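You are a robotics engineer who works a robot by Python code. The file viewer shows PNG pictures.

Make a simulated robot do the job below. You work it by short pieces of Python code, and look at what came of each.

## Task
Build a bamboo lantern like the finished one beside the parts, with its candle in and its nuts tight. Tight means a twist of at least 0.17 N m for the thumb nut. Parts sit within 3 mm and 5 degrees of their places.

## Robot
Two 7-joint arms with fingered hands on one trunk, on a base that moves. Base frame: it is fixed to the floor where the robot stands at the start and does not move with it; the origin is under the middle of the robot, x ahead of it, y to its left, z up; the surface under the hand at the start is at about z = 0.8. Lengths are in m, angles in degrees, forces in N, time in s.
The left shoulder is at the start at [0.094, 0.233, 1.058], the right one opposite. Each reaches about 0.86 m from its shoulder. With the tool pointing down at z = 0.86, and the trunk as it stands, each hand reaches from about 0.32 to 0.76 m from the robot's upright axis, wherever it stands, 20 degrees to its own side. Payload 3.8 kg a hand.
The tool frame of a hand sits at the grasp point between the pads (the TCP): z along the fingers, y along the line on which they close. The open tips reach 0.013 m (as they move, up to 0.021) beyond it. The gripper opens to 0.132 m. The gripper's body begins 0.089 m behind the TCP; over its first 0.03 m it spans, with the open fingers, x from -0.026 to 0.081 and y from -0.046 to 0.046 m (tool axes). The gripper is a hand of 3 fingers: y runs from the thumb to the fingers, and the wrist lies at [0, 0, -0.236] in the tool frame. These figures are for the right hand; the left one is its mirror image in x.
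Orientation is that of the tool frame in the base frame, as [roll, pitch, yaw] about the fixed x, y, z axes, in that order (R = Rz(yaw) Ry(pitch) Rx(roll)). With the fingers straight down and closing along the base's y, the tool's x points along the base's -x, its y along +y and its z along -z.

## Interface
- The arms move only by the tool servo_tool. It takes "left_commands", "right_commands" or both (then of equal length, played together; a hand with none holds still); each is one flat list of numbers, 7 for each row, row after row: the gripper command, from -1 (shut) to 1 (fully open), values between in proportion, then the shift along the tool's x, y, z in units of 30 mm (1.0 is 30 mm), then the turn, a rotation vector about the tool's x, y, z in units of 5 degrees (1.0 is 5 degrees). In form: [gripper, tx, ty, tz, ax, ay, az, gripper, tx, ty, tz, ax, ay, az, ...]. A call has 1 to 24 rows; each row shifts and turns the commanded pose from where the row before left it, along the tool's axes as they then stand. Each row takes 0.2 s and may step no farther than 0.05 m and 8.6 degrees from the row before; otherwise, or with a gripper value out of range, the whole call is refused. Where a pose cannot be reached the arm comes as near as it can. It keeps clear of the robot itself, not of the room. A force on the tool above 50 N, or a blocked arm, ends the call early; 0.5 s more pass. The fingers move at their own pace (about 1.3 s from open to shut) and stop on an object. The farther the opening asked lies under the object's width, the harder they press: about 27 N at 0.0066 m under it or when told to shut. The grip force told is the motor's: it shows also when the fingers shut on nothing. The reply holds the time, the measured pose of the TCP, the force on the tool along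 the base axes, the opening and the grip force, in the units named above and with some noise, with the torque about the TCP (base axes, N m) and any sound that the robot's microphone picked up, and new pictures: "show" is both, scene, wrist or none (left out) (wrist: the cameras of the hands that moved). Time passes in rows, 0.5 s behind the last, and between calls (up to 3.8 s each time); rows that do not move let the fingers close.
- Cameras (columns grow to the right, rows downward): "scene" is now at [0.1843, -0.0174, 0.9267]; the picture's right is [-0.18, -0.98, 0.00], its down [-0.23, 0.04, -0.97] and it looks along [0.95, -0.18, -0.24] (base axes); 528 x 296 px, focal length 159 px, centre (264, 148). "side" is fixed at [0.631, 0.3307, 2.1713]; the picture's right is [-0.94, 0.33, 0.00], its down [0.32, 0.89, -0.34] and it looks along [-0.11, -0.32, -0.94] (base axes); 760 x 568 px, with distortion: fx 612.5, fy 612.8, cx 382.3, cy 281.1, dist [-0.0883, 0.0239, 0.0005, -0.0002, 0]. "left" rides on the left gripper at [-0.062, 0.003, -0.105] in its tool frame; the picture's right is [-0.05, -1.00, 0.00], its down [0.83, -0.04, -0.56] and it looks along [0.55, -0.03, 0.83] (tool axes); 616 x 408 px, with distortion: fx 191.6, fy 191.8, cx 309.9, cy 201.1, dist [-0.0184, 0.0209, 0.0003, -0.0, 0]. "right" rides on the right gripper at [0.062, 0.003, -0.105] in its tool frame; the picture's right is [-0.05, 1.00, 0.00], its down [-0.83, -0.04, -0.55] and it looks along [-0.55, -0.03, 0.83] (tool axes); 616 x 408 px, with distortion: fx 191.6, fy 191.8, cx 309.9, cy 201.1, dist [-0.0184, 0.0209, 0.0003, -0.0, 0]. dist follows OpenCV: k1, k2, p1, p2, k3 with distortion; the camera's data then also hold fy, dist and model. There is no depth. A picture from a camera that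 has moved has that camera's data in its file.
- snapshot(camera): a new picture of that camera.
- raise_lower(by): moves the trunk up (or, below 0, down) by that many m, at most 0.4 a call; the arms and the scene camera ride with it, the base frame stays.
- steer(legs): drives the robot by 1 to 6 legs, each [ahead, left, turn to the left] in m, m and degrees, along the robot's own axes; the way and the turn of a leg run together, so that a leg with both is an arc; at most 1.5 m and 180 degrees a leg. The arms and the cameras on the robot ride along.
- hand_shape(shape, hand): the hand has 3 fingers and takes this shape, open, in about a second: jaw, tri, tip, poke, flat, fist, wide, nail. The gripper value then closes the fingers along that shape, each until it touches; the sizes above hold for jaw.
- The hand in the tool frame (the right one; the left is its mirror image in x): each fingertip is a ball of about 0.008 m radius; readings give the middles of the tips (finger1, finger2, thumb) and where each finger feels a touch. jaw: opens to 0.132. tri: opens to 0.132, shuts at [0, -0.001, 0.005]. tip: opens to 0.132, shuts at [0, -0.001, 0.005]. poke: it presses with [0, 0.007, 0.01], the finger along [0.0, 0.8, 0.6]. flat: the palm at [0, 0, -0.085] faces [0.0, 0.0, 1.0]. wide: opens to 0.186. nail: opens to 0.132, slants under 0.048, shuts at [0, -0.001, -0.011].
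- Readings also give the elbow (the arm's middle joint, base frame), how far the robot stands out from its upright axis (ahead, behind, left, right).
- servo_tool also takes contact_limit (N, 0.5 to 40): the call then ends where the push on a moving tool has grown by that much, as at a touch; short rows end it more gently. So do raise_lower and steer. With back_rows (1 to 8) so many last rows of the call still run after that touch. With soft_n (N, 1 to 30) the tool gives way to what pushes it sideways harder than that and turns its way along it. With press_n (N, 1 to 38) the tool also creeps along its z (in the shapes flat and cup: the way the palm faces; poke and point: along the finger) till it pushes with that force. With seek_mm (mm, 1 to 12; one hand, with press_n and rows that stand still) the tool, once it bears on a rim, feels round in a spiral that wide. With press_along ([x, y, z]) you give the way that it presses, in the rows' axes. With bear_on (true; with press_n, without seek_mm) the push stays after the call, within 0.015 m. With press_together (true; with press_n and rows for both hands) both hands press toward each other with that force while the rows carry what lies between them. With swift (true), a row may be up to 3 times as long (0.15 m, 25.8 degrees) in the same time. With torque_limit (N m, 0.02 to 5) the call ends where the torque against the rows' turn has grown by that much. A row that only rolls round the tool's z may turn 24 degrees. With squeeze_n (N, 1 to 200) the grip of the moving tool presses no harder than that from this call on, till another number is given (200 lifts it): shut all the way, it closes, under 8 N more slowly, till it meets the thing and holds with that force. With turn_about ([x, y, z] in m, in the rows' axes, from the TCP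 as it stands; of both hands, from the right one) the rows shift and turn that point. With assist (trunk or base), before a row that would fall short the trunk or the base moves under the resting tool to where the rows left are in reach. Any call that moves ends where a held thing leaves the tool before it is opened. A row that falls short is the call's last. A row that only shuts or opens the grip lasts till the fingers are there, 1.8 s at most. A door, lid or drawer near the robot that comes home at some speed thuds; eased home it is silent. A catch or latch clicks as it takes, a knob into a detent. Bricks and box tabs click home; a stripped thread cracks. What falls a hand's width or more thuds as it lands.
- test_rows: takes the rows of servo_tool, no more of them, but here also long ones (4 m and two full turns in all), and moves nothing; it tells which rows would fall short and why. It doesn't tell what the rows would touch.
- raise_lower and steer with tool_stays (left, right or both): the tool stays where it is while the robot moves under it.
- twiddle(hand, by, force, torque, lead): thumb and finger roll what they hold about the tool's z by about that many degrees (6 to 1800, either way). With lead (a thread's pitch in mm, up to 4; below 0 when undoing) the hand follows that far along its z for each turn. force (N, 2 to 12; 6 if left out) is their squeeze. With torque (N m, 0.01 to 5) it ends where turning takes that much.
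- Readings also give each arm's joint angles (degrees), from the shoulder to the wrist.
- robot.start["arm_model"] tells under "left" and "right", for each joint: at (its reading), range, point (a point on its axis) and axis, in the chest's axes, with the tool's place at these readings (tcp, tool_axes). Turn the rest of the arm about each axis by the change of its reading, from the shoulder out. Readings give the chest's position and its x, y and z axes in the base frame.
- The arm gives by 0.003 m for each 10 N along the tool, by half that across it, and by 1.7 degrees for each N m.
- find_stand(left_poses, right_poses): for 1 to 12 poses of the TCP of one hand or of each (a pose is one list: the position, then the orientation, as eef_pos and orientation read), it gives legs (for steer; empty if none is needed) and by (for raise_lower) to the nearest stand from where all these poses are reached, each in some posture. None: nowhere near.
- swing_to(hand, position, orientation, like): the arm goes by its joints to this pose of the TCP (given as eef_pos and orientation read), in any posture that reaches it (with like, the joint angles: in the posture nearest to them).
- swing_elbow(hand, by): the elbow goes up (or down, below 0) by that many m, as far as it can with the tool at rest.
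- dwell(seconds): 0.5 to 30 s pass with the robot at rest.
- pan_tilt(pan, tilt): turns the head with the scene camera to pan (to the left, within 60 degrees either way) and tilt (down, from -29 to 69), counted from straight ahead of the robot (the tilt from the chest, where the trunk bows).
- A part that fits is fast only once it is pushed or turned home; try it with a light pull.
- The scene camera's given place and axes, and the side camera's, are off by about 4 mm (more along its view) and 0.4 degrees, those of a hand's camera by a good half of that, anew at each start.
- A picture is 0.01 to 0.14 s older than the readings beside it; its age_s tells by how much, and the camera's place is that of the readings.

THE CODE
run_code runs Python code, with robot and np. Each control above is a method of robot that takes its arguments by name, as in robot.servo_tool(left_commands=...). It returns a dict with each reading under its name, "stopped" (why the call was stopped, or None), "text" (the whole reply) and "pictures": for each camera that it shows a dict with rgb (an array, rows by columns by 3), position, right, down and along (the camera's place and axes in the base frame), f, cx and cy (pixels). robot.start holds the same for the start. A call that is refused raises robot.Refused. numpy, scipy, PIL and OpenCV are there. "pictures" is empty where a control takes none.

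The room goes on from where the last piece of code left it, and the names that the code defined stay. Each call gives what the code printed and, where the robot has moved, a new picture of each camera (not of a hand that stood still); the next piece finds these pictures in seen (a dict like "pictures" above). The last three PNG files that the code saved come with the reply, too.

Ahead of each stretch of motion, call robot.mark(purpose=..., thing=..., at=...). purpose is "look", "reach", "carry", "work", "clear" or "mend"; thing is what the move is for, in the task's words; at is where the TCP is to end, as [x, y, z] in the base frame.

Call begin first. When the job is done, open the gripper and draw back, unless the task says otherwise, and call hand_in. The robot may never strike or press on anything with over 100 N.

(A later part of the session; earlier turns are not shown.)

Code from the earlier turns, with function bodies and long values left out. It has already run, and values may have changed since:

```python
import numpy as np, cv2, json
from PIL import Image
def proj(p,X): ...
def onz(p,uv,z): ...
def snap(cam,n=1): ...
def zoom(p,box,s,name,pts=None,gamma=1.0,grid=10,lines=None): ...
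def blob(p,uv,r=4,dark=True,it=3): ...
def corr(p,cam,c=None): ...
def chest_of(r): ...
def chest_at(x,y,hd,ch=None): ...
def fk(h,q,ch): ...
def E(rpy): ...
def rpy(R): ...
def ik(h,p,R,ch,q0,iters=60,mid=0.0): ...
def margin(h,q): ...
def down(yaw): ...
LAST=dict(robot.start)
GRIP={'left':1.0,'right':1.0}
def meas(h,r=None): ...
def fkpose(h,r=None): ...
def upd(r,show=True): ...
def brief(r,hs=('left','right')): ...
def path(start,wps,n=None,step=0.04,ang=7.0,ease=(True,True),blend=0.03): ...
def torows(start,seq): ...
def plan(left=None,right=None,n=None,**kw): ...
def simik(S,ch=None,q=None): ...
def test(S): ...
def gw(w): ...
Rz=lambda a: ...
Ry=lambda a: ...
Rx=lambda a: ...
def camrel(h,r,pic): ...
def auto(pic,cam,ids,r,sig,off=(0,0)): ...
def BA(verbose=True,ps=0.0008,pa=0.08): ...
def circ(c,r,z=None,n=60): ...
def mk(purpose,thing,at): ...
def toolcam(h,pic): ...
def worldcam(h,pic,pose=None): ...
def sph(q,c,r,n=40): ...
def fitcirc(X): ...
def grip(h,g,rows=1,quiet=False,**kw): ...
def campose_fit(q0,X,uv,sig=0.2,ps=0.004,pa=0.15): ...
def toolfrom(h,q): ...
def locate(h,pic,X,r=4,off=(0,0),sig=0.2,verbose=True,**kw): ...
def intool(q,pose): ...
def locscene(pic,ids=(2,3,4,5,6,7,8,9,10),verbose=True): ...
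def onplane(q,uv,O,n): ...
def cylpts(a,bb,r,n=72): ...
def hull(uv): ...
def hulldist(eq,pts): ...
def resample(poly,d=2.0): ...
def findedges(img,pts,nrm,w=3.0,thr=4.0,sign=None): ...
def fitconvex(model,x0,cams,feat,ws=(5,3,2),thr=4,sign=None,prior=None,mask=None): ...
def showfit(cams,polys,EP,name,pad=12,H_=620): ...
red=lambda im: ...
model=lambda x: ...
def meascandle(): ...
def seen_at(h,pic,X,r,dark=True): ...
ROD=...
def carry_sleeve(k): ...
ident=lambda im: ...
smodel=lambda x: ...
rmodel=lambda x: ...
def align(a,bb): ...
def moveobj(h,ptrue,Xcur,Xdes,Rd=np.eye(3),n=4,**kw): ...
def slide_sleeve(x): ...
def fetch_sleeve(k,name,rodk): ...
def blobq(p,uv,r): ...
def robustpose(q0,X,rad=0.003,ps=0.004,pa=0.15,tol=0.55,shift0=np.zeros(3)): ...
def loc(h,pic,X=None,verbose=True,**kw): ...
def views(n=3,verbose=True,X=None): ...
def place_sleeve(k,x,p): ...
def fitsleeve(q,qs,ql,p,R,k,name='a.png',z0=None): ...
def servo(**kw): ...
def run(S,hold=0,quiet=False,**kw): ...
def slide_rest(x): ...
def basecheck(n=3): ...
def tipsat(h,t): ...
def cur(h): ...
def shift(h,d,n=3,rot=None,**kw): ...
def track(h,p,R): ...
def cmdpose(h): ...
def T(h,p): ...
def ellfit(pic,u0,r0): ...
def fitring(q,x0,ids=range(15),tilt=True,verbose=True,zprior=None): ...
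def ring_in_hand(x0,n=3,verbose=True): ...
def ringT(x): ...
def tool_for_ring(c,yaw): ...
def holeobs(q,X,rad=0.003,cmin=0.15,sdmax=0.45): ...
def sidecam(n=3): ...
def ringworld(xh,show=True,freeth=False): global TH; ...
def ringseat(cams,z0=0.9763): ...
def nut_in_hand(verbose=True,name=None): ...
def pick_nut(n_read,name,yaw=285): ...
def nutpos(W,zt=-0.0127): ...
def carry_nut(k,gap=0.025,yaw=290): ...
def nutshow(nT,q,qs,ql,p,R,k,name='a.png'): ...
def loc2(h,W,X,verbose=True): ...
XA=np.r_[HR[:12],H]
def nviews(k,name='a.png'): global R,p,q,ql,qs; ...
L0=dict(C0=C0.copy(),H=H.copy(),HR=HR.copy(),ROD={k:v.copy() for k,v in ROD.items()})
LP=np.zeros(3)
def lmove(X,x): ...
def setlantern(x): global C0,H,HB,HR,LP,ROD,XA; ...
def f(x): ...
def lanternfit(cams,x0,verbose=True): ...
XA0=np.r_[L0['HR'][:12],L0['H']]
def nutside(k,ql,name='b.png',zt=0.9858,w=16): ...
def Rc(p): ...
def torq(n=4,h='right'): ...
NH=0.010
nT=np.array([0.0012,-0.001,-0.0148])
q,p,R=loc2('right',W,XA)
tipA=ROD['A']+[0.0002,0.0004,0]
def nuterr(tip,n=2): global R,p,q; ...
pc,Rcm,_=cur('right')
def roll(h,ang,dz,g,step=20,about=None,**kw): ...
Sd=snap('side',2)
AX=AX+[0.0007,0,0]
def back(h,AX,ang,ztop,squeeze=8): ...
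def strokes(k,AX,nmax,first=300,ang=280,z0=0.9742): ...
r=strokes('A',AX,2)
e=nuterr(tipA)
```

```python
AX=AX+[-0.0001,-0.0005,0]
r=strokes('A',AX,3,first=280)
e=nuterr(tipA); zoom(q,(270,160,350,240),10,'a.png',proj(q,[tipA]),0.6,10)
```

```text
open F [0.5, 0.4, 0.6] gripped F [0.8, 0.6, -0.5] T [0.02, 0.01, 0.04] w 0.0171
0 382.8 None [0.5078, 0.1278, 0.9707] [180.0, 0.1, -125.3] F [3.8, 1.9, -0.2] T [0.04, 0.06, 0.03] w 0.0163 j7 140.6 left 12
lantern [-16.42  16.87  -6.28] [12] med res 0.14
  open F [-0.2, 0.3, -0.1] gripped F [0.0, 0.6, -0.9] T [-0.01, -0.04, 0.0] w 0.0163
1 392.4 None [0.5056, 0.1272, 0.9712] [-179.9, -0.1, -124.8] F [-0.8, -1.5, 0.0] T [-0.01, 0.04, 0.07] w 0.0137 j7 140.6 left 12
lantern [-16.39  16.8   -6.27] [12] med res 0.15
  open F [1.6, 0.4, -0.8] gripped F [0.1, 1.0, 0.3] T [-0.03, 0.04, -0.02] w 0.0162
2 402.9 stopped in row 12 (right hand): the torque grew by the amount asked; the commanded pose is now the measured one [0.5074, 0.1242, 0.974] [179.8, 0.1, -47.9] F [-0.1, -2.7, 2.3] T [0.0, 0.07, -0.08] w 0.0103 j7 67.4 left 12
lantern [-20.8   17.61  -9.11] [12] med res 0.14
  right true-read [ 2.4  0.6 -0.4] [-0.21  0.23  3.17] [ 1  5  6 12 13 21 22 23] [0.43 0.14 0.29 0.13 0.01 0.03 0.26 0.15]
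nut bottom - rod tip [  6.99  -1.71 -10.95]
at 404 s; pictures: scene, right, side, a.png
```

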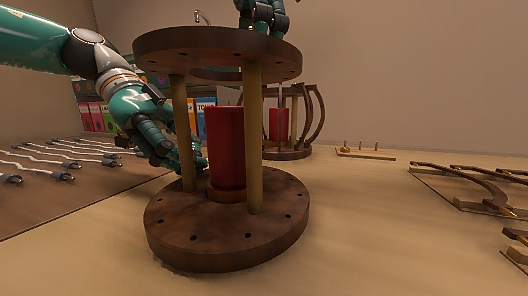

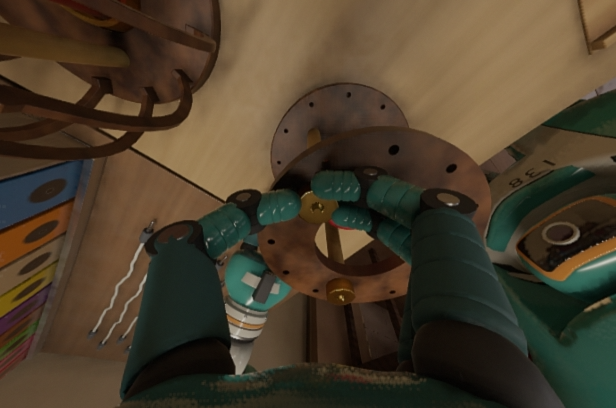

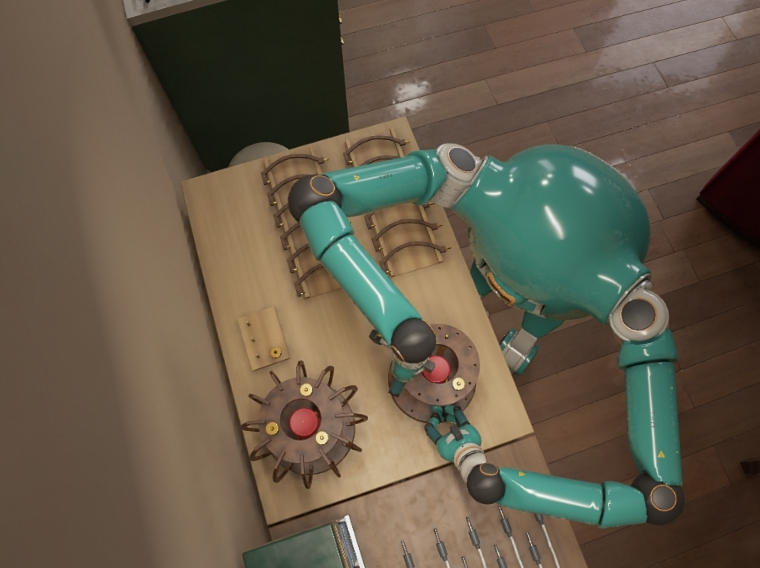

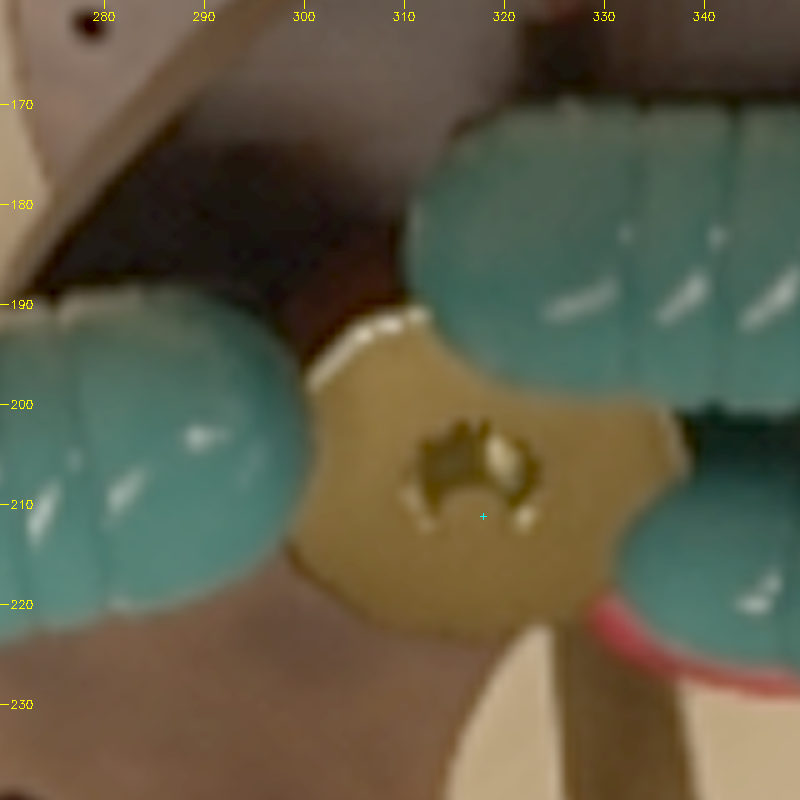

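```python
old=lmove(L0['ROD']['A'],np.array([-16.4,16.8,-6.27]))
x=lanternfit([(corr(snap('side',3),'side'),XA0)],[-20.8,17.6,-9.1]); setlantern(x); tipA=ROD['A']+[0.0002,0.0004,0]
AX2=AX+ROD['A']-old; print(AX,AX2)
r=back('right',AX2,70,0.9730,squeeze=20); brief(r)
W=snap('right',2); q,p,R=loc2('right',W,XA); print('TCP - rod',((p-tipA)*1e3).round(1),p[2])
zoom(q,(270,160,350,240),10,'a.png',proj(q,[tipA]),0.6,10)
```

```text
lantern [-20.78  17.66  -9.09] [11] med res 0.12
[0.5054 0.1274 0.9732] [0.5007 0.1255 0.9732]
  open F [-0.3, -0.5, -0.1] gripped F [-0.5, -0.5, -0.2] T [-0.01, -0.04, 0.05] w 0.0152
t 410.7 stopped: None
  left [0.4649, 0.2092, 0.8385] [-179.2, -45.0, -85.4] F [-1.2, 0.5, 12.7] T [0.1, -0.08, 0.01] w 0.0004 g 26.5 q [101.6, 67.6, -74.2, 105.1, -50.5, 59.1, 21.3]
  right [0.5025, 0.1252, 0.9739] [180.0, -0.3, 22.4] F [-0.5, -0.5, -0.2] T [-0.01, -0.04, 0.05] w 0.0152 g 13.7 q [135.7, 54.6, -76.7, 107.4, -66.9, 93.0, 1.2]
  | left_mean force: [-1.9, 1.11, 12.6]
  | left_still pressing with: 12
  | left_touch: [[-0.0139, -0.0084, 0.0064], -, -]
  | right_mean force: [-0.05, -0.2, -0.01]
  | right_touch: [[0.0064, 0.0101, -0.0059], [-0.0068, 0.0086, -0.0056], [0.0026, -0.0118, -0.0095]]
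  | right joints allow a turn about the tool's z of: [190.0, -180.0]
  right true-read [-2.3 -2.1 -0.3] [-0.16  0.18 -0.17] [ 1  2  3  4  5 12 13 22 23] [0.27 0.12 0.1  0.13 0.17 0.12 0.18 0.14 0.15]
TCP - rod [  0.3  -1.3 -15.7] 0.9735611306631696
at 411 s; pictures: scene, right, side, a.png
```

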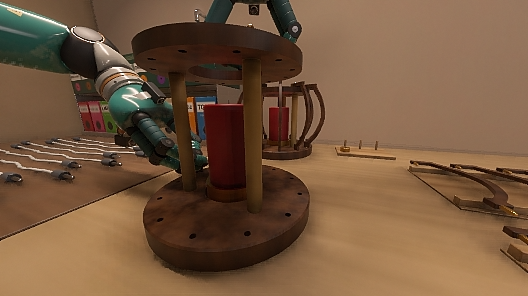

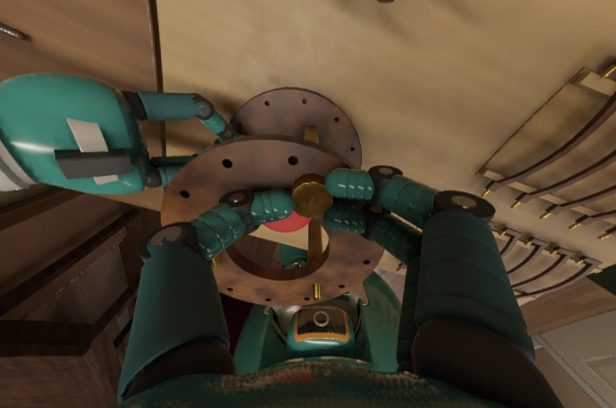

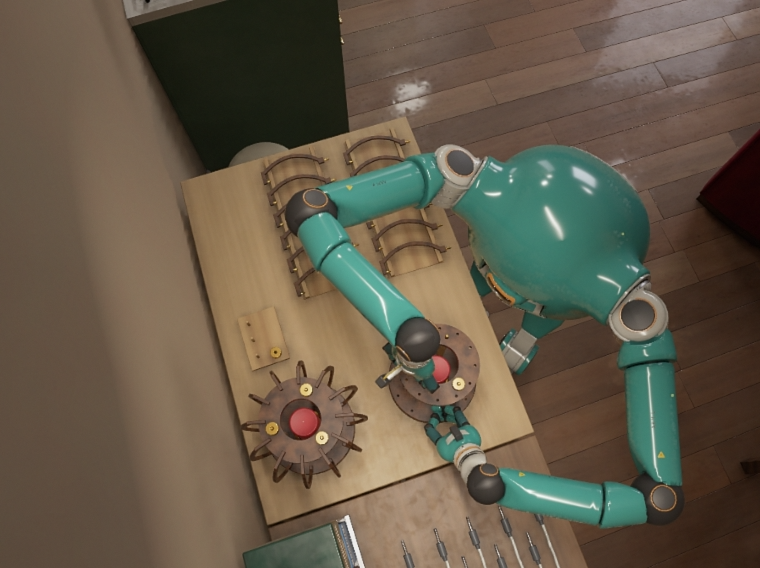

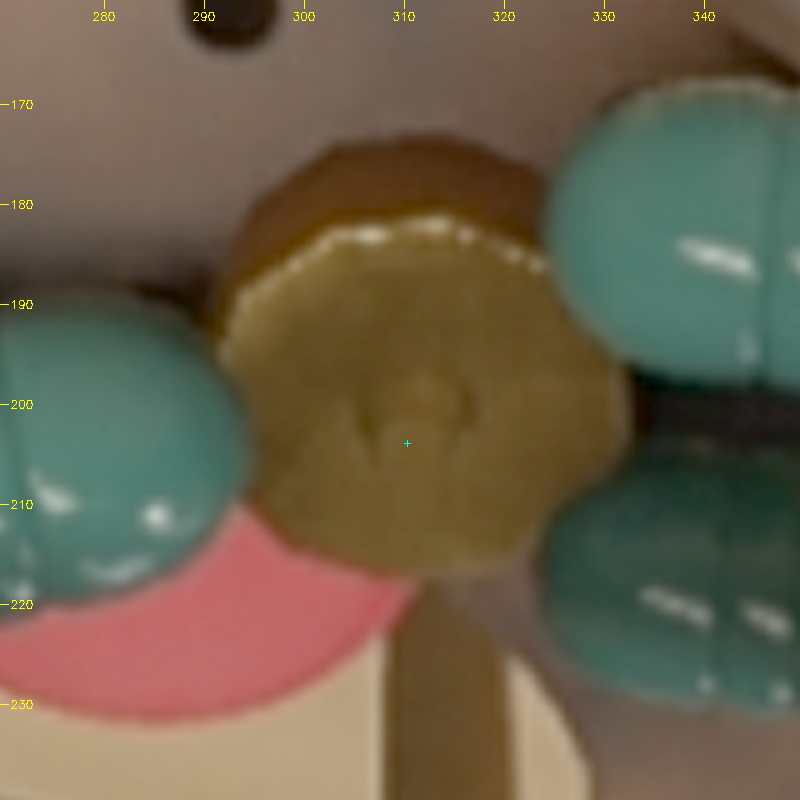

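```python
def tighten(goal=0.225,nmax=10):
    ims=[]
    for i in range(nmax):
        T0=LAST['right_torque'][2]; a=16 if T0<0.13 else (10 if T0<0.18 else 6); n=a//2
        r=upd(servo(right_commands=[-1,0,0,0,0,0,0.4]*n,torque_limit=max(0.06,0.32-max(T0,0))),False)
        x=lanternfit([(corr(snap('side',1),'side'),XA0)],LP,False)
        print(i,a,r['stopped'],'yaw',r['right_orientation'][2],'F',r['right_ft_force'],'T',r['right_torque'],'g',r['right_finger_force'],'w',r['right_gripper_width'],'lantern',(x-LP).round(1),[l for l in r['text'].split('\n') if 'sound' in l or 'heard' in l])
        ims.append(zoom(snap('right',1),(280,170,345,235),5,None,None,0.5,0))
        if r['right_torque'][2]>=goal or r['stopped'] or np.abs(x-LP).max()>4 or np.linalg.norm(r['right_ft_force'])>9 or r['right_gripper_width']<0.0105: break
    Image.fromarray(np.hstack(ims[-5:])).save('a.png'); return r
r=tighten()
```

```text
0 16 None yaw 6.2 F [4.6, 1.0, 0.1] T [-0.05, 0.03, 0.17] g 19.9 w 0.0144 lantern [-0.2  0.1 -0.2] []
1 10 None yaw -3.5 F [4.5, -0.6, -0.3] T [-0.03, 0.05, 0.19] g 20.1 w 0.0136 lantern [-0.3  0.2 -0.3] []
2 6 None yaw -9.4 F [5.7, -2.8, 1.1] T [-0.11, 0.03, 0.23] g 20.2 w 0.0137 lantern [-0.7  0.2 -0.6] []
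at 420 s; pictures: scene, right, side, a.png
```

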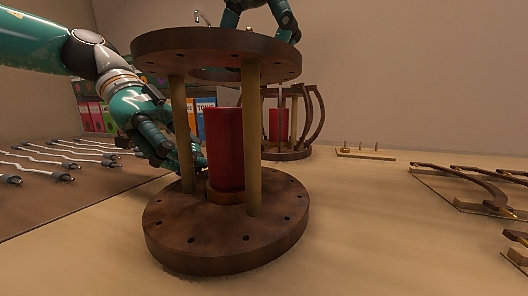

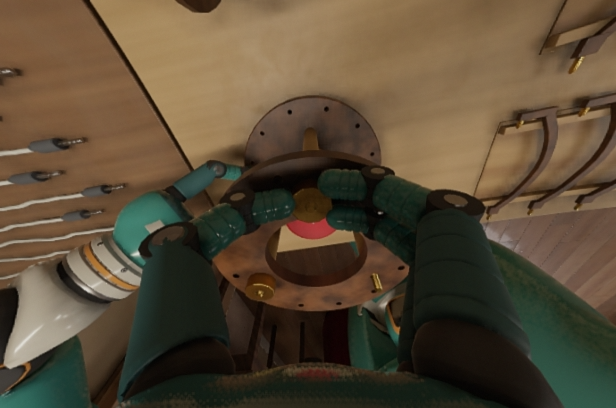

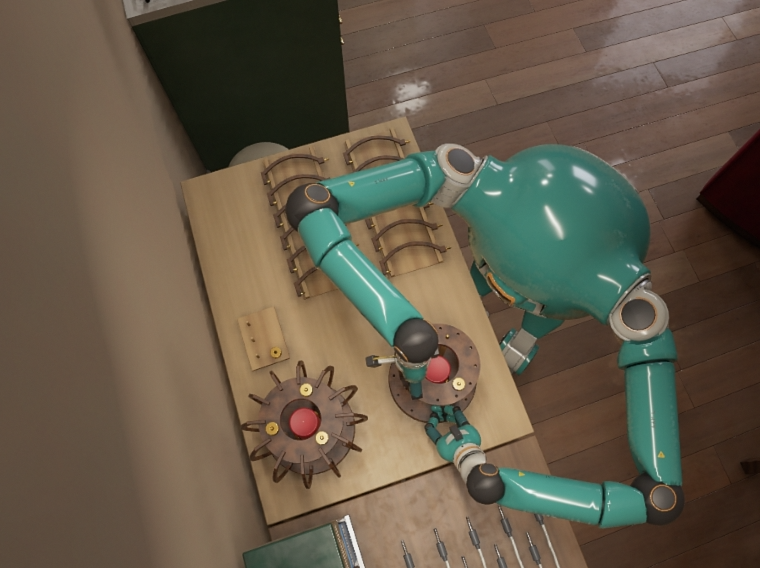

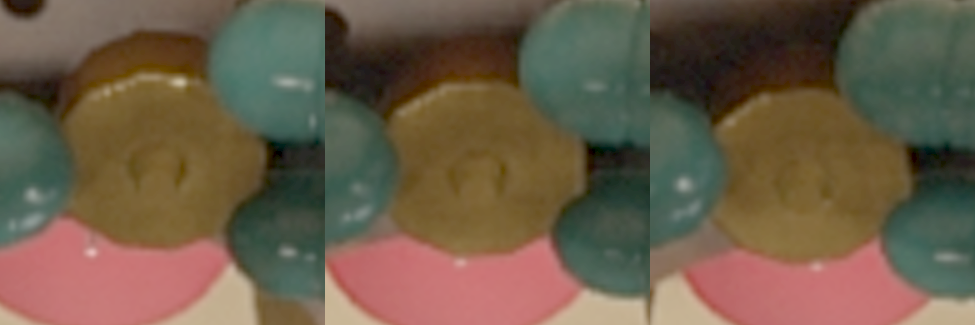

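```python
r=upd(servo(right_commands=[-1,0,0,0,0,0,0.4]*2),False); brief(r,['right']); print(r['right_fingertips'])
zoom(snap('right',2),(270,160,350,240),8,'a.png',None,0.5,10)
```

```text
t 423.2 stopped: None
  right [0.5034, 0.1244, 0.9735] [179.4, -0.1, -13.5] F [5.6, -2.9, 1.9] T [-0.1, 0.03, 0.27] w 0.0138 g 19.9 q [138.3, 54.8, -81.2, 107.1, -65.1, 90.6, 35.7]
  | left_still pressing with: 12
  | left_touch: [[-0.0134, -0.0072, 0.0057], -, -]
  | right_touch: [[0.0068, 0.006, -0.0054], [-0.0068, 0.0109, -0.0056], [0.0004, -0.0118, -0.0114]]
  | right joints allow a turn about the tool's z of: [150.0, -210.0]
[[0.0125, 0.011, -0.0112], [-0.0113, 0.0155, -0.0105], [0.0003, -0.0175, -0.012]]
at 423 s; pictures: scene, right, side, a.png
```

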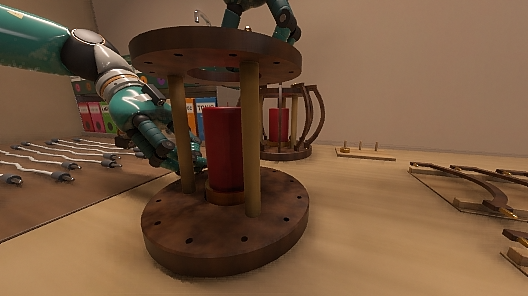

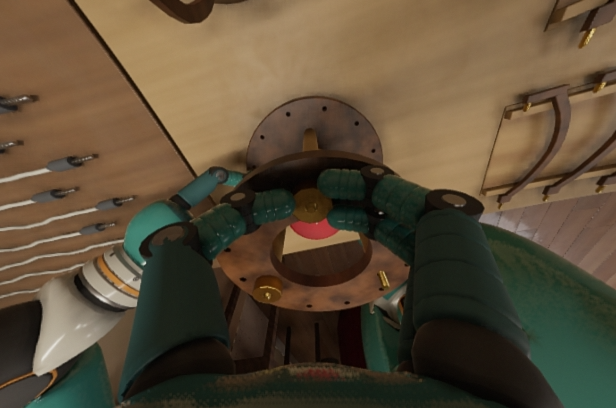

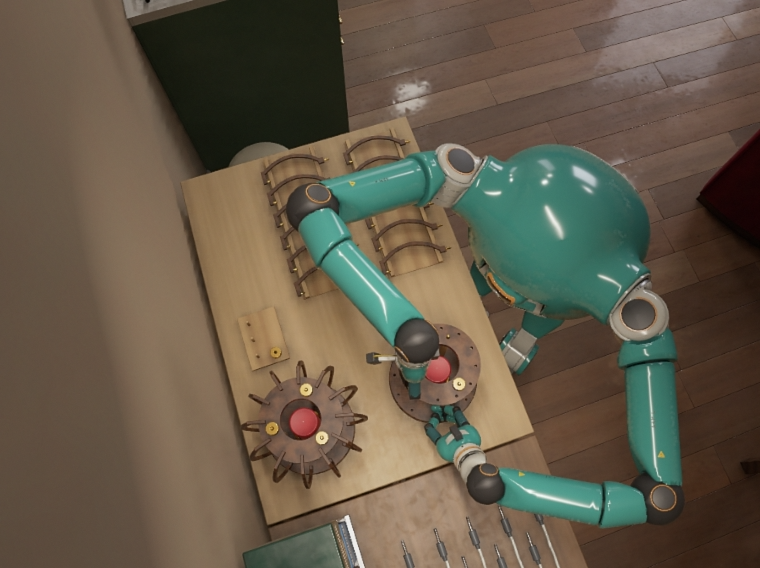

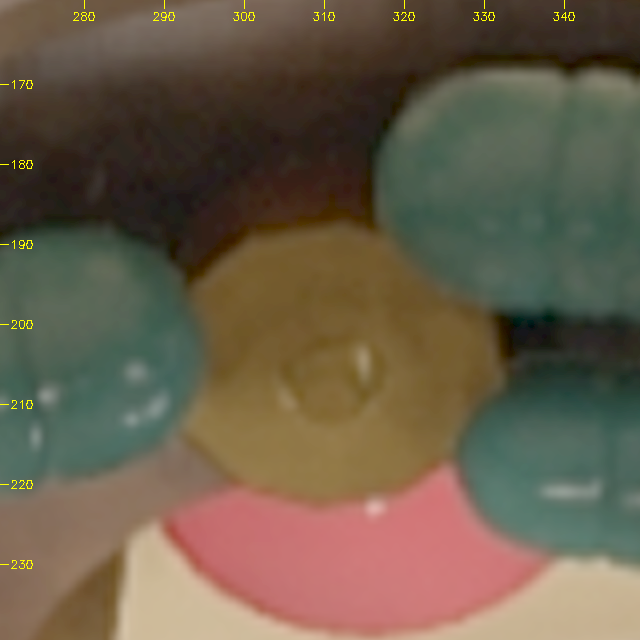

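```python
Sd=snap('side',4); cs=corr(Sd,'side')
un=[blob(255-Sd['rgb'] if 0 else Sd,u,1.5) if 0 else np.array(u) for u in [(306.3,389.8),(272.2,428.3),(321.8,438.2)]]
zoom(cs,(230,300,380,500),5,'a.png',un,0.7,20)
Xn=onz(cs,un,0.9858); CM=Xn.mean(0); print(CM,np.linalg.norm(Xn-CM,axis=1),np.degrees(np.arctan2(*(Xn-CM)[:,:2].T[::-1])))
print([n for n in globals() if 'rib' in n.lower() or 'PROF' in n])
```

```text
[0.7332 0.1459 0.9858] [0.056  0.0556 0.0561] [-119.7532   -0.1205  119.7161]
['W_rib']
at 426 s; pictures: a.png
```

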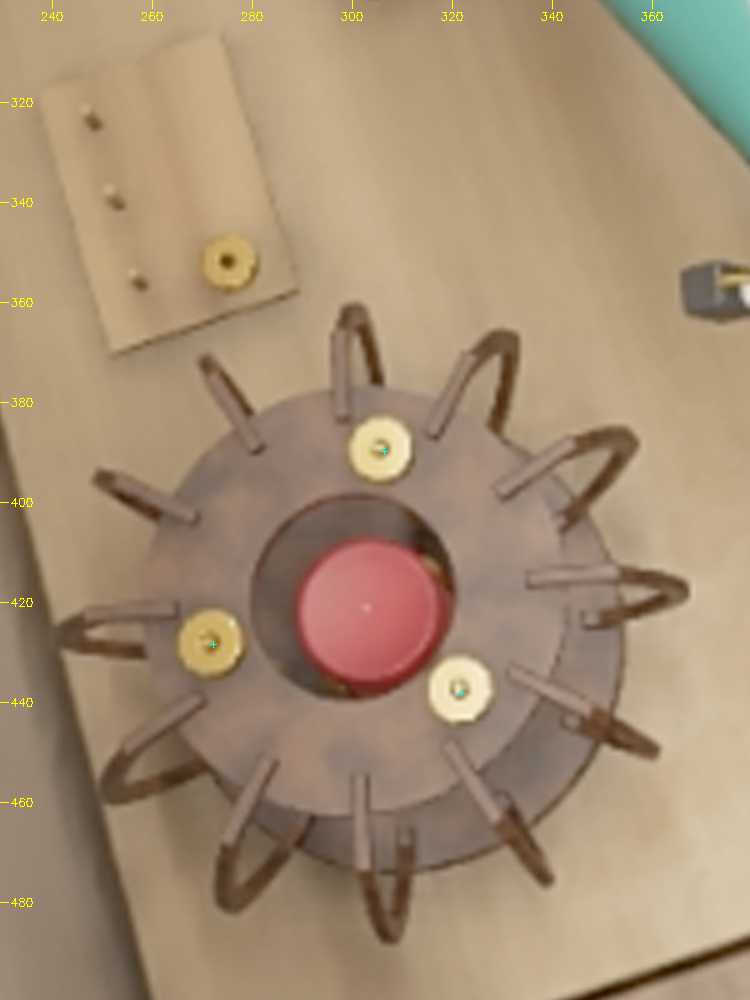

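```python
mk('clear','second thumb nut',[0.503,0.125,1.01])
r=grip('right',gw(0.030),1,quiet=True)
pc,Rcm,_=cur('right'); n3=np.array([0.7575,-0.0368,0.845])
mk('reach','third thumb nut',[0.7575,-0.0368,0.8085])
S=plan(right=[(pc+[0,0,0.045],None,gw(0.036)),([0.61,0.0,1.03],down(310)),(n3+[-0.02,-0.022,0.08],down(285)),(n3,down(285))],step=0.036,blend=0.04); t=test(S)
assert 'every row is in reach' in t['text']
r=run(S,hold=1)
W=snap('right',3); qq=worldcam('right',W); u0=proj(qq,[0.7583,-0.0364,0.8168])[0]; print(u0)
zoom(W,(u0[0]-70,u0[1]-50,u0[0]+70,u0[1]+50),8,'a.png',[u0],0.7,10)
```

```text
test: every row is in reach
right fingertips at the last pose, as now bent (base frame): [[0.738, -0.055, 0.856], [0.732, -0.032, 0.855], [0.781, -0.031, 0.857]]
t 432.5 stopped: None
  right [0.7586, -0.0404, 0.8443] [-179.8, 0.3, -75.0] F [0.9, -1.0, -0.1] T [0.0, 0.01, -0.01] w 0.0349 g 0.1 q [120.2, 77.4, -94.2, 87.6, -76.1, 79.2, 49.1]
  | left_still pressing with: 12
  | left_touch: [[-0.0124, -0.0071, 0.0044], -, -]
  | right joints allow a turn about the tool's z of: [120.0, -220.0]
[311.3026 175.6632]
at 433 s; pictures: scene, right, side, a.png
```

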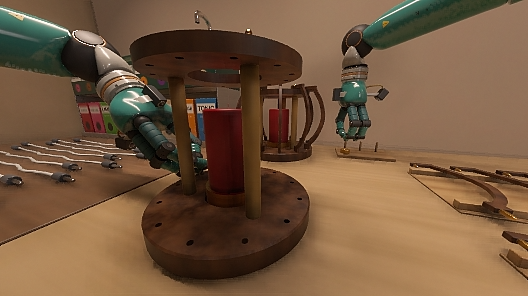

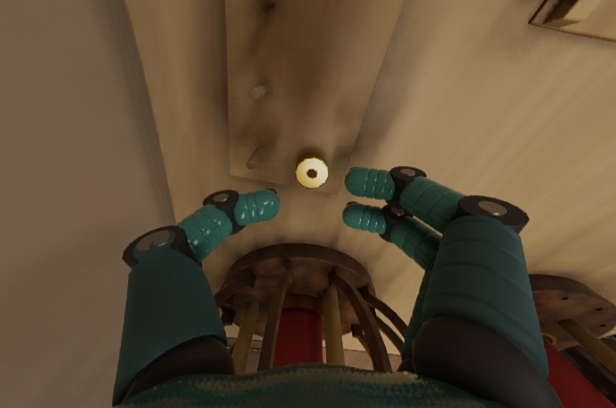

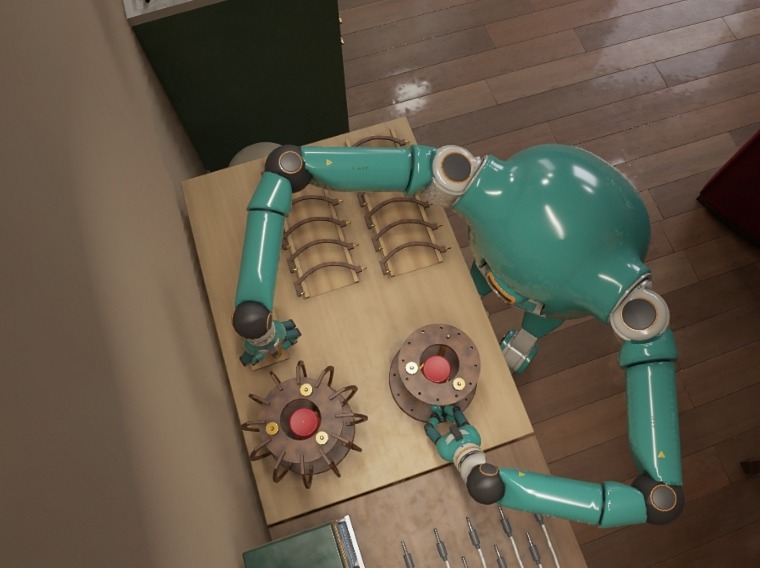

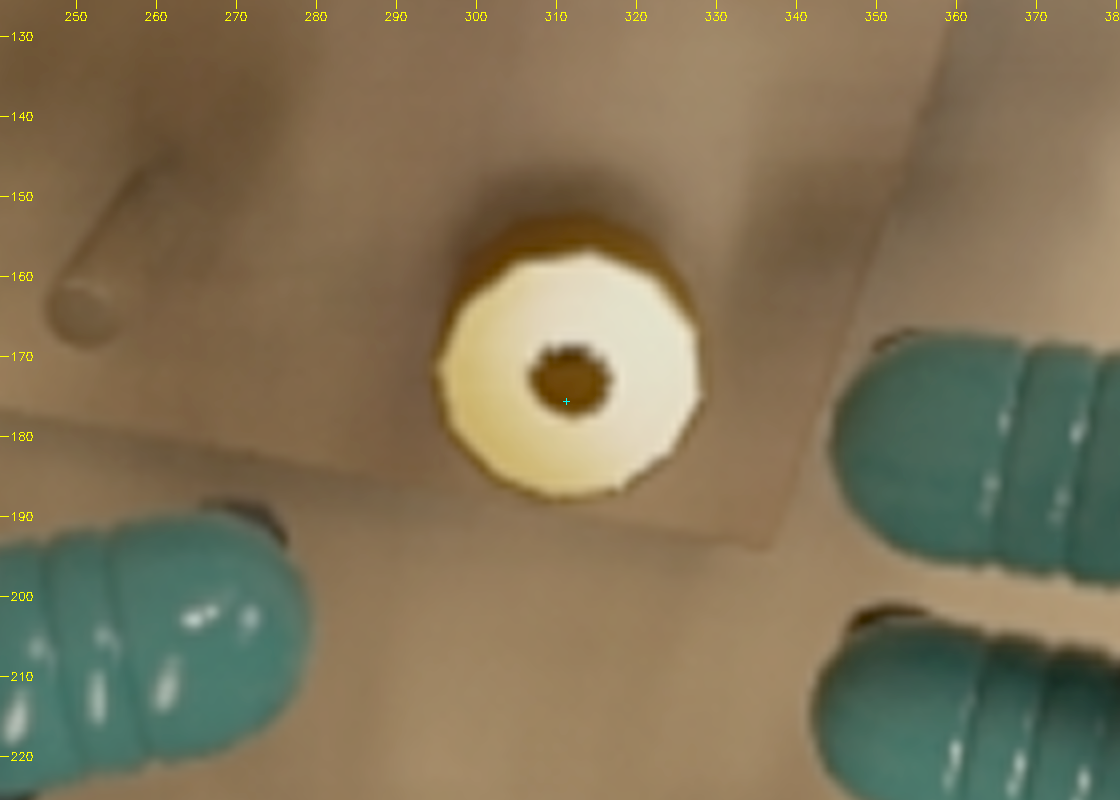

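```python
n_read=onz(qq,[311.8,173.0],0.8168)[0]; peg=onz(qq,[251,165],0.8318)[0]; Rg=down(285); print(n_read,(Rg.T@(peg-n_read)*1e3).round(1),(Rg.T@(onz(qq,[[337,194],[345,168]],0.8068)-n_read).T*1e3).T.round(1))
assert (Rg.T@(peg-n_read))[0]>0.0135
pm,Rm=meas('right'); pc,Rcm,_=cur('right'); d=0.5*(pc-pm); print(d)
tgt=np.r_[n_read[:2],0.8085]-0.001*Rg[:,1]+[d[0],d[1],0]
r=run(plan(right=[(tgt,Rg,gw(0.030))],step=0.012),contact_limit=4); assert not r['stopped'],r['text']
g=GRIP['right']
r=upd(servo(right_commands=[g,0,0,0,0,0,0]*4,press_n=3),False); brief(r,['right'])
r=upd(servo(right_commands=[-1,0,0,0,0,0,0]*2,press_n=3,squeeze_n=8),False); GRIP['right']=-1; brief(r,['right']); print(r['right_fingertips'])
Sd=snap('side',3); x=lanternfit([(corr(Sd,'side'),XA0)],LP); setlantern(x)
mk('carry','third thumb nut',T('right',np.r_[ROD['C'][:2],0.978]))
r=shift('right',[0,0,0.032],4)
W=snap('right',3); zoom(W,(260,150,360,250),8,'a.png',None,0.6,10)
```

```text
[ 0.7584 -0.0386  0.8168] [ 14.8 -38.6 -15. ] [[-25.6  20.5  10. ]
 [ -1.8  26.2  10. ]]
[-0.0006  0.0018  0.0003]
t 437.0 stopped: None
  right [0.7589, -0.0366, 0.8088] [-179.9, 0.3, -75.1] F [0.3, -0.3, -0.4] T [0.04, -0.01, -0.01] w 0.0317 g 0.1 q [116.5, 75.8, -94.7, 87.3, -77.8, 75.2, 49.6]
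  | left_still pressing with: 12
  | left_touch: [[-0.0135, -0.0065, 0.0047], -, -]
  | right joints allow a turn about the tool's z of: [120.0, -220.0]
t 438.4 stopped: None
  right [0.7597, -0.0371, 0.8055] [-179.9, 0.3, -75.1] F [-0.6, -1.3, 2.7] T [-0.02, 0.05, 0.0] w 0.0319 g 0.1 q [116.0, 75.6, -94.7, 87.1, -77.9, 74.8, 49.6]
  | left_mean force: [-0.98, 0.02, 11.88]
  | left_still pressing with: 12
  | left_touch: [[-0.0128, -0.0062, 0.0035], -, -]
  | right_mean force: [0.02, -0.05, 0.87]
  | right_touch: [[0.0129, 0.0185, -0.0037], [-0.0099, 0.0185, -0.0031], -]
  | right joints allow a turn about the tool's z of: [120.0, -220.0]
t 439.5 stopped: None
  right [0.7599, -0.0369, 0.8051] [-179.8, 0.3, -75.0] F [1.0, 0.2, 3.1] T [-0.03, -0.02, 0.01] w 0.0178 g 7.9 q [116.0, 75.6, -94.7, 87.2, -78.0, 74.7, 49.6]
  | left_mean force: [-1.04, 0.21, 11.67]
  | left_still pressing with: 12
  | left_touch: [[-0.013, -0.0071, 0.0032], -, -]
  | right_mean force: [-0.47, -0.18, 2.65]
  | right_touch: [[0.0108, 0.0164, -0.0051], [-0.0087, 0.0065, -0.0111], [0.0012, -0.0167, -0.005]]
  | right joints allow a turn about the tool's z of: [120.0, -220.0]
[[0.0121, 0.0172, -0.0105], [-0.0115, 0.0134, -0.0115], [0.0, -0.0213, -0.0121]]
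lantern [-22.41  17.84 -10.3 ] [16] med res 0.12
t 441.9 stopped: None
  right [0.7595, -0.036, 0.8355] [-179.9, 0.3, -75.0] F [-0.5, 0.8, -0.6] T [0.01, -0.01, 0.04] w 0.0156 g 7.9 q [118.5, 76.7, -93.3, 87.5, -77.0, 78.5, 49.5]
  | left_still pressing with: 12
  | left_touch: [[-0.0129, -0.0059, 0.0048], -, -]
  | right_touch: [[0.0104, 0.0098, -0.0097], [-0.0075, 0.0067, -0.0074], [0.0011, -0.0114, -0.0095]]
  | right joints allow a turn about the tool's z of: [120.0, -220.0]
at 442 s; pictures: scene, right, side, a.png
```

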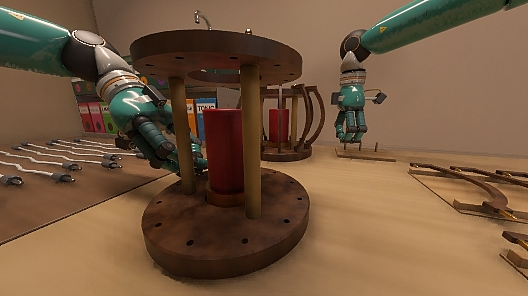

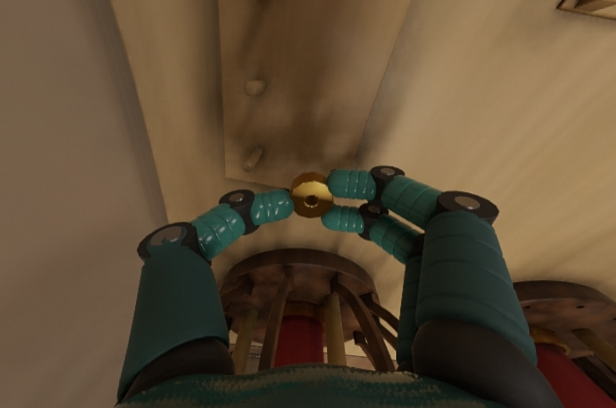

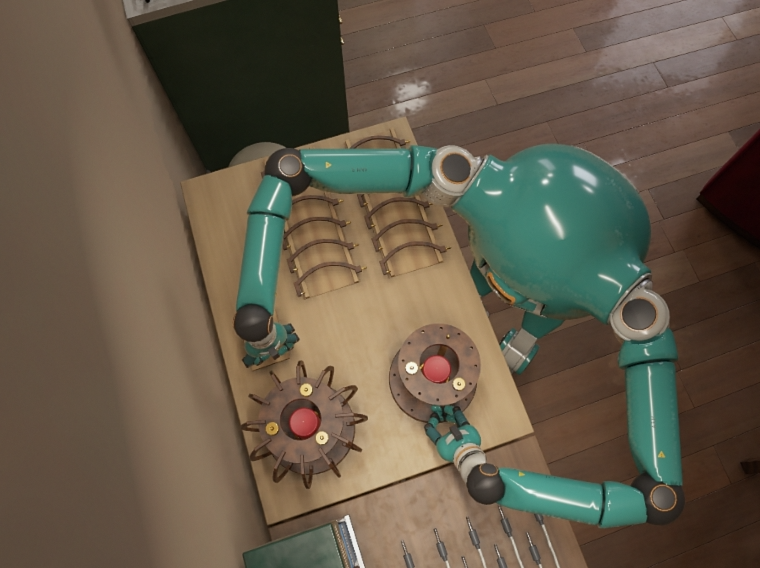

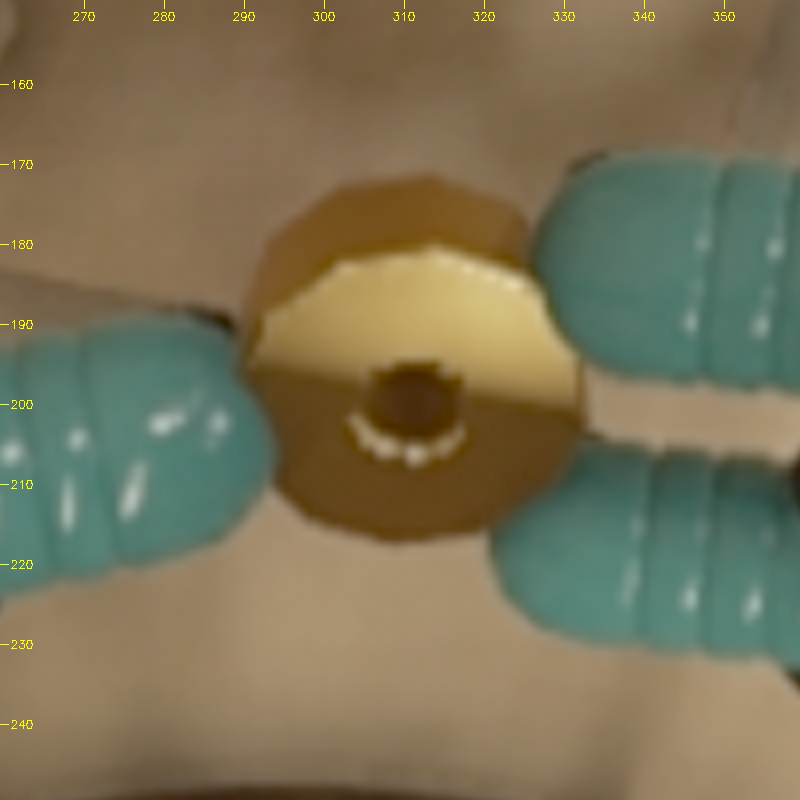

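```python
nT=onz(toolcam('right',W),[311.0,199.9],-0.0148)[0]; print(nT)
Rg=down(160); end=ROD['C']+[0,0,NH+0.012]-Rg@nT; pc,Rcm,_=cur('right'); offc=np.array([-0.001,0.0,0.0005])
S=plan(right=[(pc+[-0.022,-0.018,0.075],None),(T('right',[0.57,-0.01,1.035]),down(40)),(end-offc+[0,0,0.022],Rg),(end-offc,Rg)],step=0.029,ang=14,blend=0.04); print(len(S['right'])); t=test(S)
assert 'every row is in reach' in t['text'] and len(S['right'])<=24
r=run(S,swift=True)
tipC=ROD['C'].copy(); e=nuterr(tipC,3); track('right',p,R)
zoom(q,(270,150,350,230),10,'a.png',proj(q,[p+R@nT,ROD['C'],ROD['C']-[0,0,0.0135]]),0.6,10)
zoom(q,(100,0,520,300),3,'b.png',proj(q,np.r_[XA,[ROD[k] for k in 'ABC']]),0.6,20)
```

```text
[ 0.0022 -0.0007 -0.0148]
23
  test: every row is in reach
right fingertips at the last pose, as now bent (base frame): [[0.405, 0.107, 1.007], [0.427, 0.096, 1.007], [0.405, 0.07, 1.008]]
t 449.3 stopped: None
  right [0.4123, 0.087, 0.9974] [179.7, -0.1, 159.8] F [0.2, -0.6, -0.7] T [0.02, 0.0, 0.04] w 0.0155 g 7.9 q [129.7, 50.3, -59.4, 121.4, -64.0, 99.8, -115.1]
  | left_still pressing with: 12
  | left_touch: [[-0.0132, -0.006, 0.0043], -, -]
  | right_touch: [[0.01, 0.0103, -0.0099], [-0.0078, 0.007, -0.0064], [0.0022, -0.012, -0.0105]]
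  | right joints allow a turn about the tool's z of: [310.0, -60.0]
  right true-read [-1.3  0.8 -0.5] [-0.02 -0.   -0.01] [ 0  1  2  3  5  6  7 10 11 17 19] [0.15 0.23 0.27 0.1  0.17 0.24 0.2  0.17 0.19 0.34 0.55]
nut bottom - rod tip [ 1.31 -0.58 12.42]
  true-cmd mm [ 0.31 -0.56  0.92] [ 0.3  -0.01 -0.21]
at 450 s; pictures: scene, right, side, a.png, b.png
```

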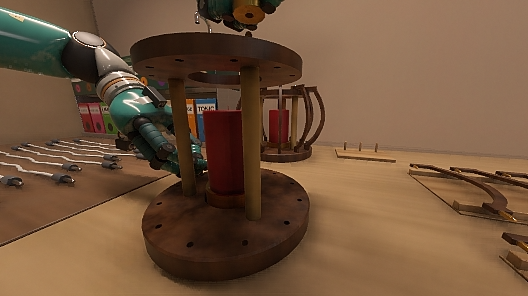

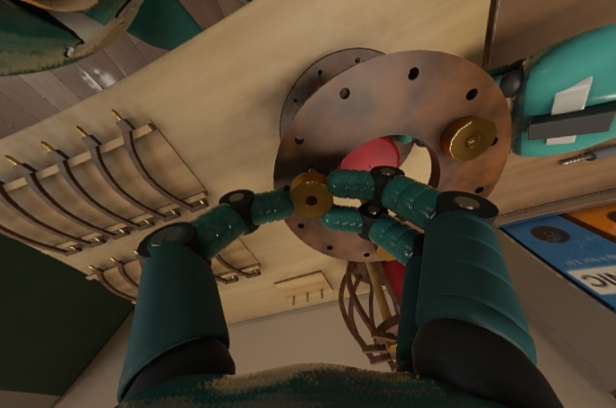

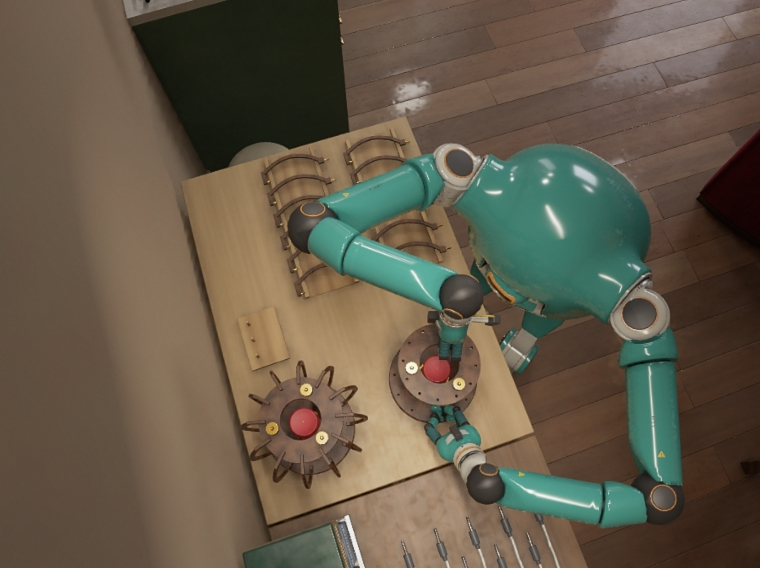

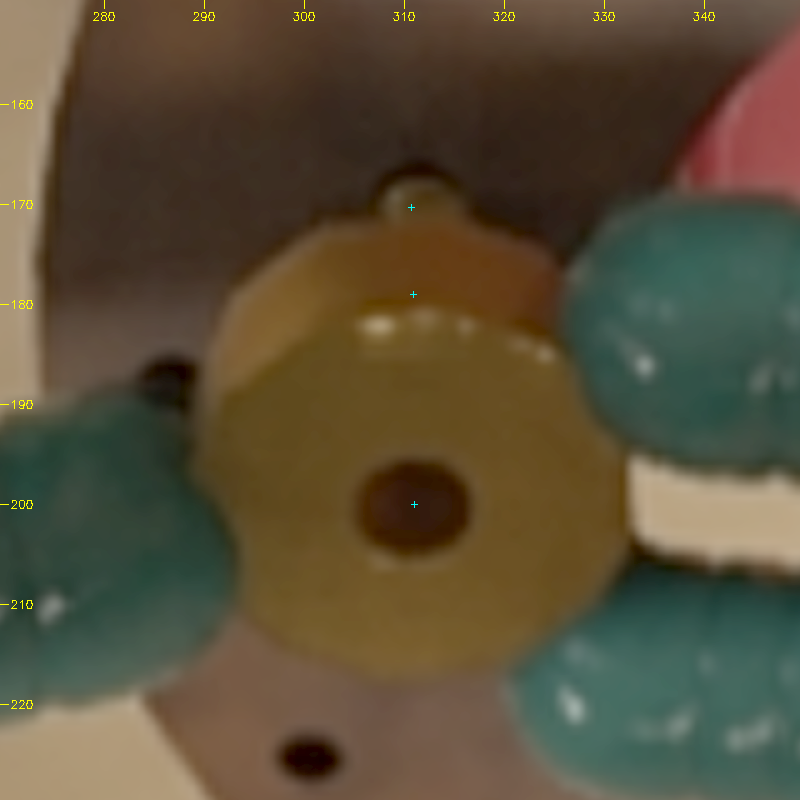

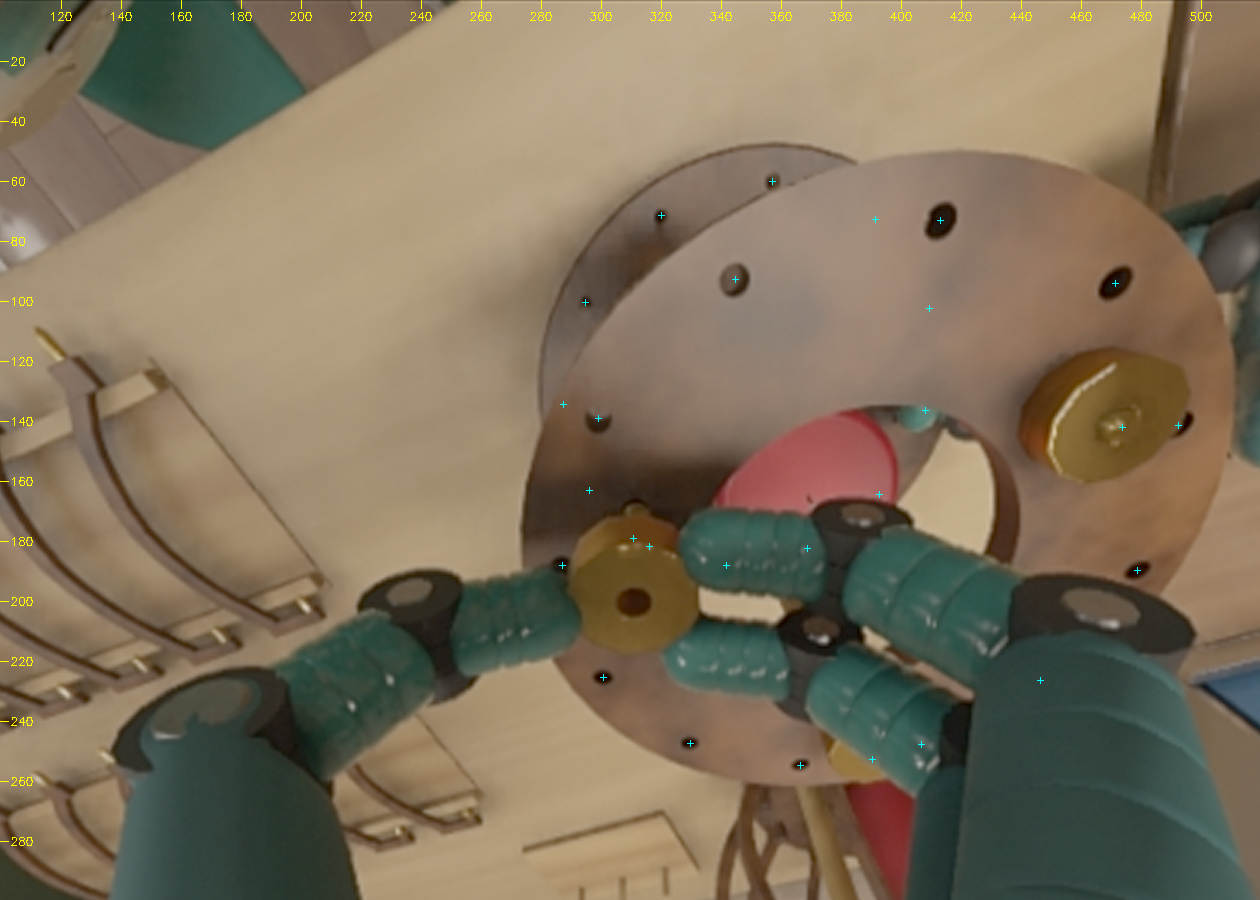

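```python
tipC=ROD['C']+[0.0004,0.0003,0]; e=p+R@(nT+[0,0,NH])-tipC
r=shift('right',np.r_[-0.7*e[:2],0.002-e[2]],3,quiet=True); e=nuterr(tipC)
assert np.linalg.norm(e[:2])<0.0015
r=shift('right',np.r_[-0.6*e[:2],-0.0005-e[2]],2,quiet=True)
r=shift('right',[0,0,-0.0075],3,contact_limit=3.5); e=nuterr(tipC)
zoom(q,(270,150,350,230),10,'a.png',proj(q,[p+R@nT,tipC]),0.6,10)
```

```text
right true-read [-0.8 -0.4 -0.1] [-0.05 -0.04 -0.03] [ 0  1  2  3  5  6  7 17 19] [0.17 0.07 0.12 0.21 0.15 0.22 0.28 0.4  0.6 ]
nut bottom - rod tip [-1.49  0.12  1.33]
t 455.2 stopped: stopped in row 3 (right hand): the force on the tool changed by as much as was asked; the commanded pose now lies on the row's line, as far along as the tool got
  right [0.4105, 0.0902, 0.9836] [179.7, -0.2, 159.8] F [0.1, 0.4, -1.0] T [-0.01, 0.03, 0.03] w 0.0137 g 7.8 q [128.3, 49.8, -60.1, 122.5, -65.6, 98.9, -114.4]
  | left_still pressing with: 12
  | left_touch: [[-0.0135, -0.006, 0.0043], -, -]
  | right_touch: [[0.01, 0.0092, -0.0113], [-0.0057, 0.0077, -0.0114], [0.0019, -0.011, -0.0122]]
  | right joints allow a turn about the tool's z of: [300.0, -60.0]
  | stopped in row 3 (right hand): the force on the tool changed by as much as was asked; the commanded pose now lies on the row's line, as far along as the tool got
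  right true-read [-0.6 -1.4  0.6] [-0.05 -0.05  0.  ] [ 0  1  2  5  6  7 17 19] [0.25 0.1  0.27 0.09 0.23 0.34 0.31 0.18]
nut bottom - rod tip [-0.12  0.2  -0.28]
at 455 s; pictures: scene, right, side, a.png
```

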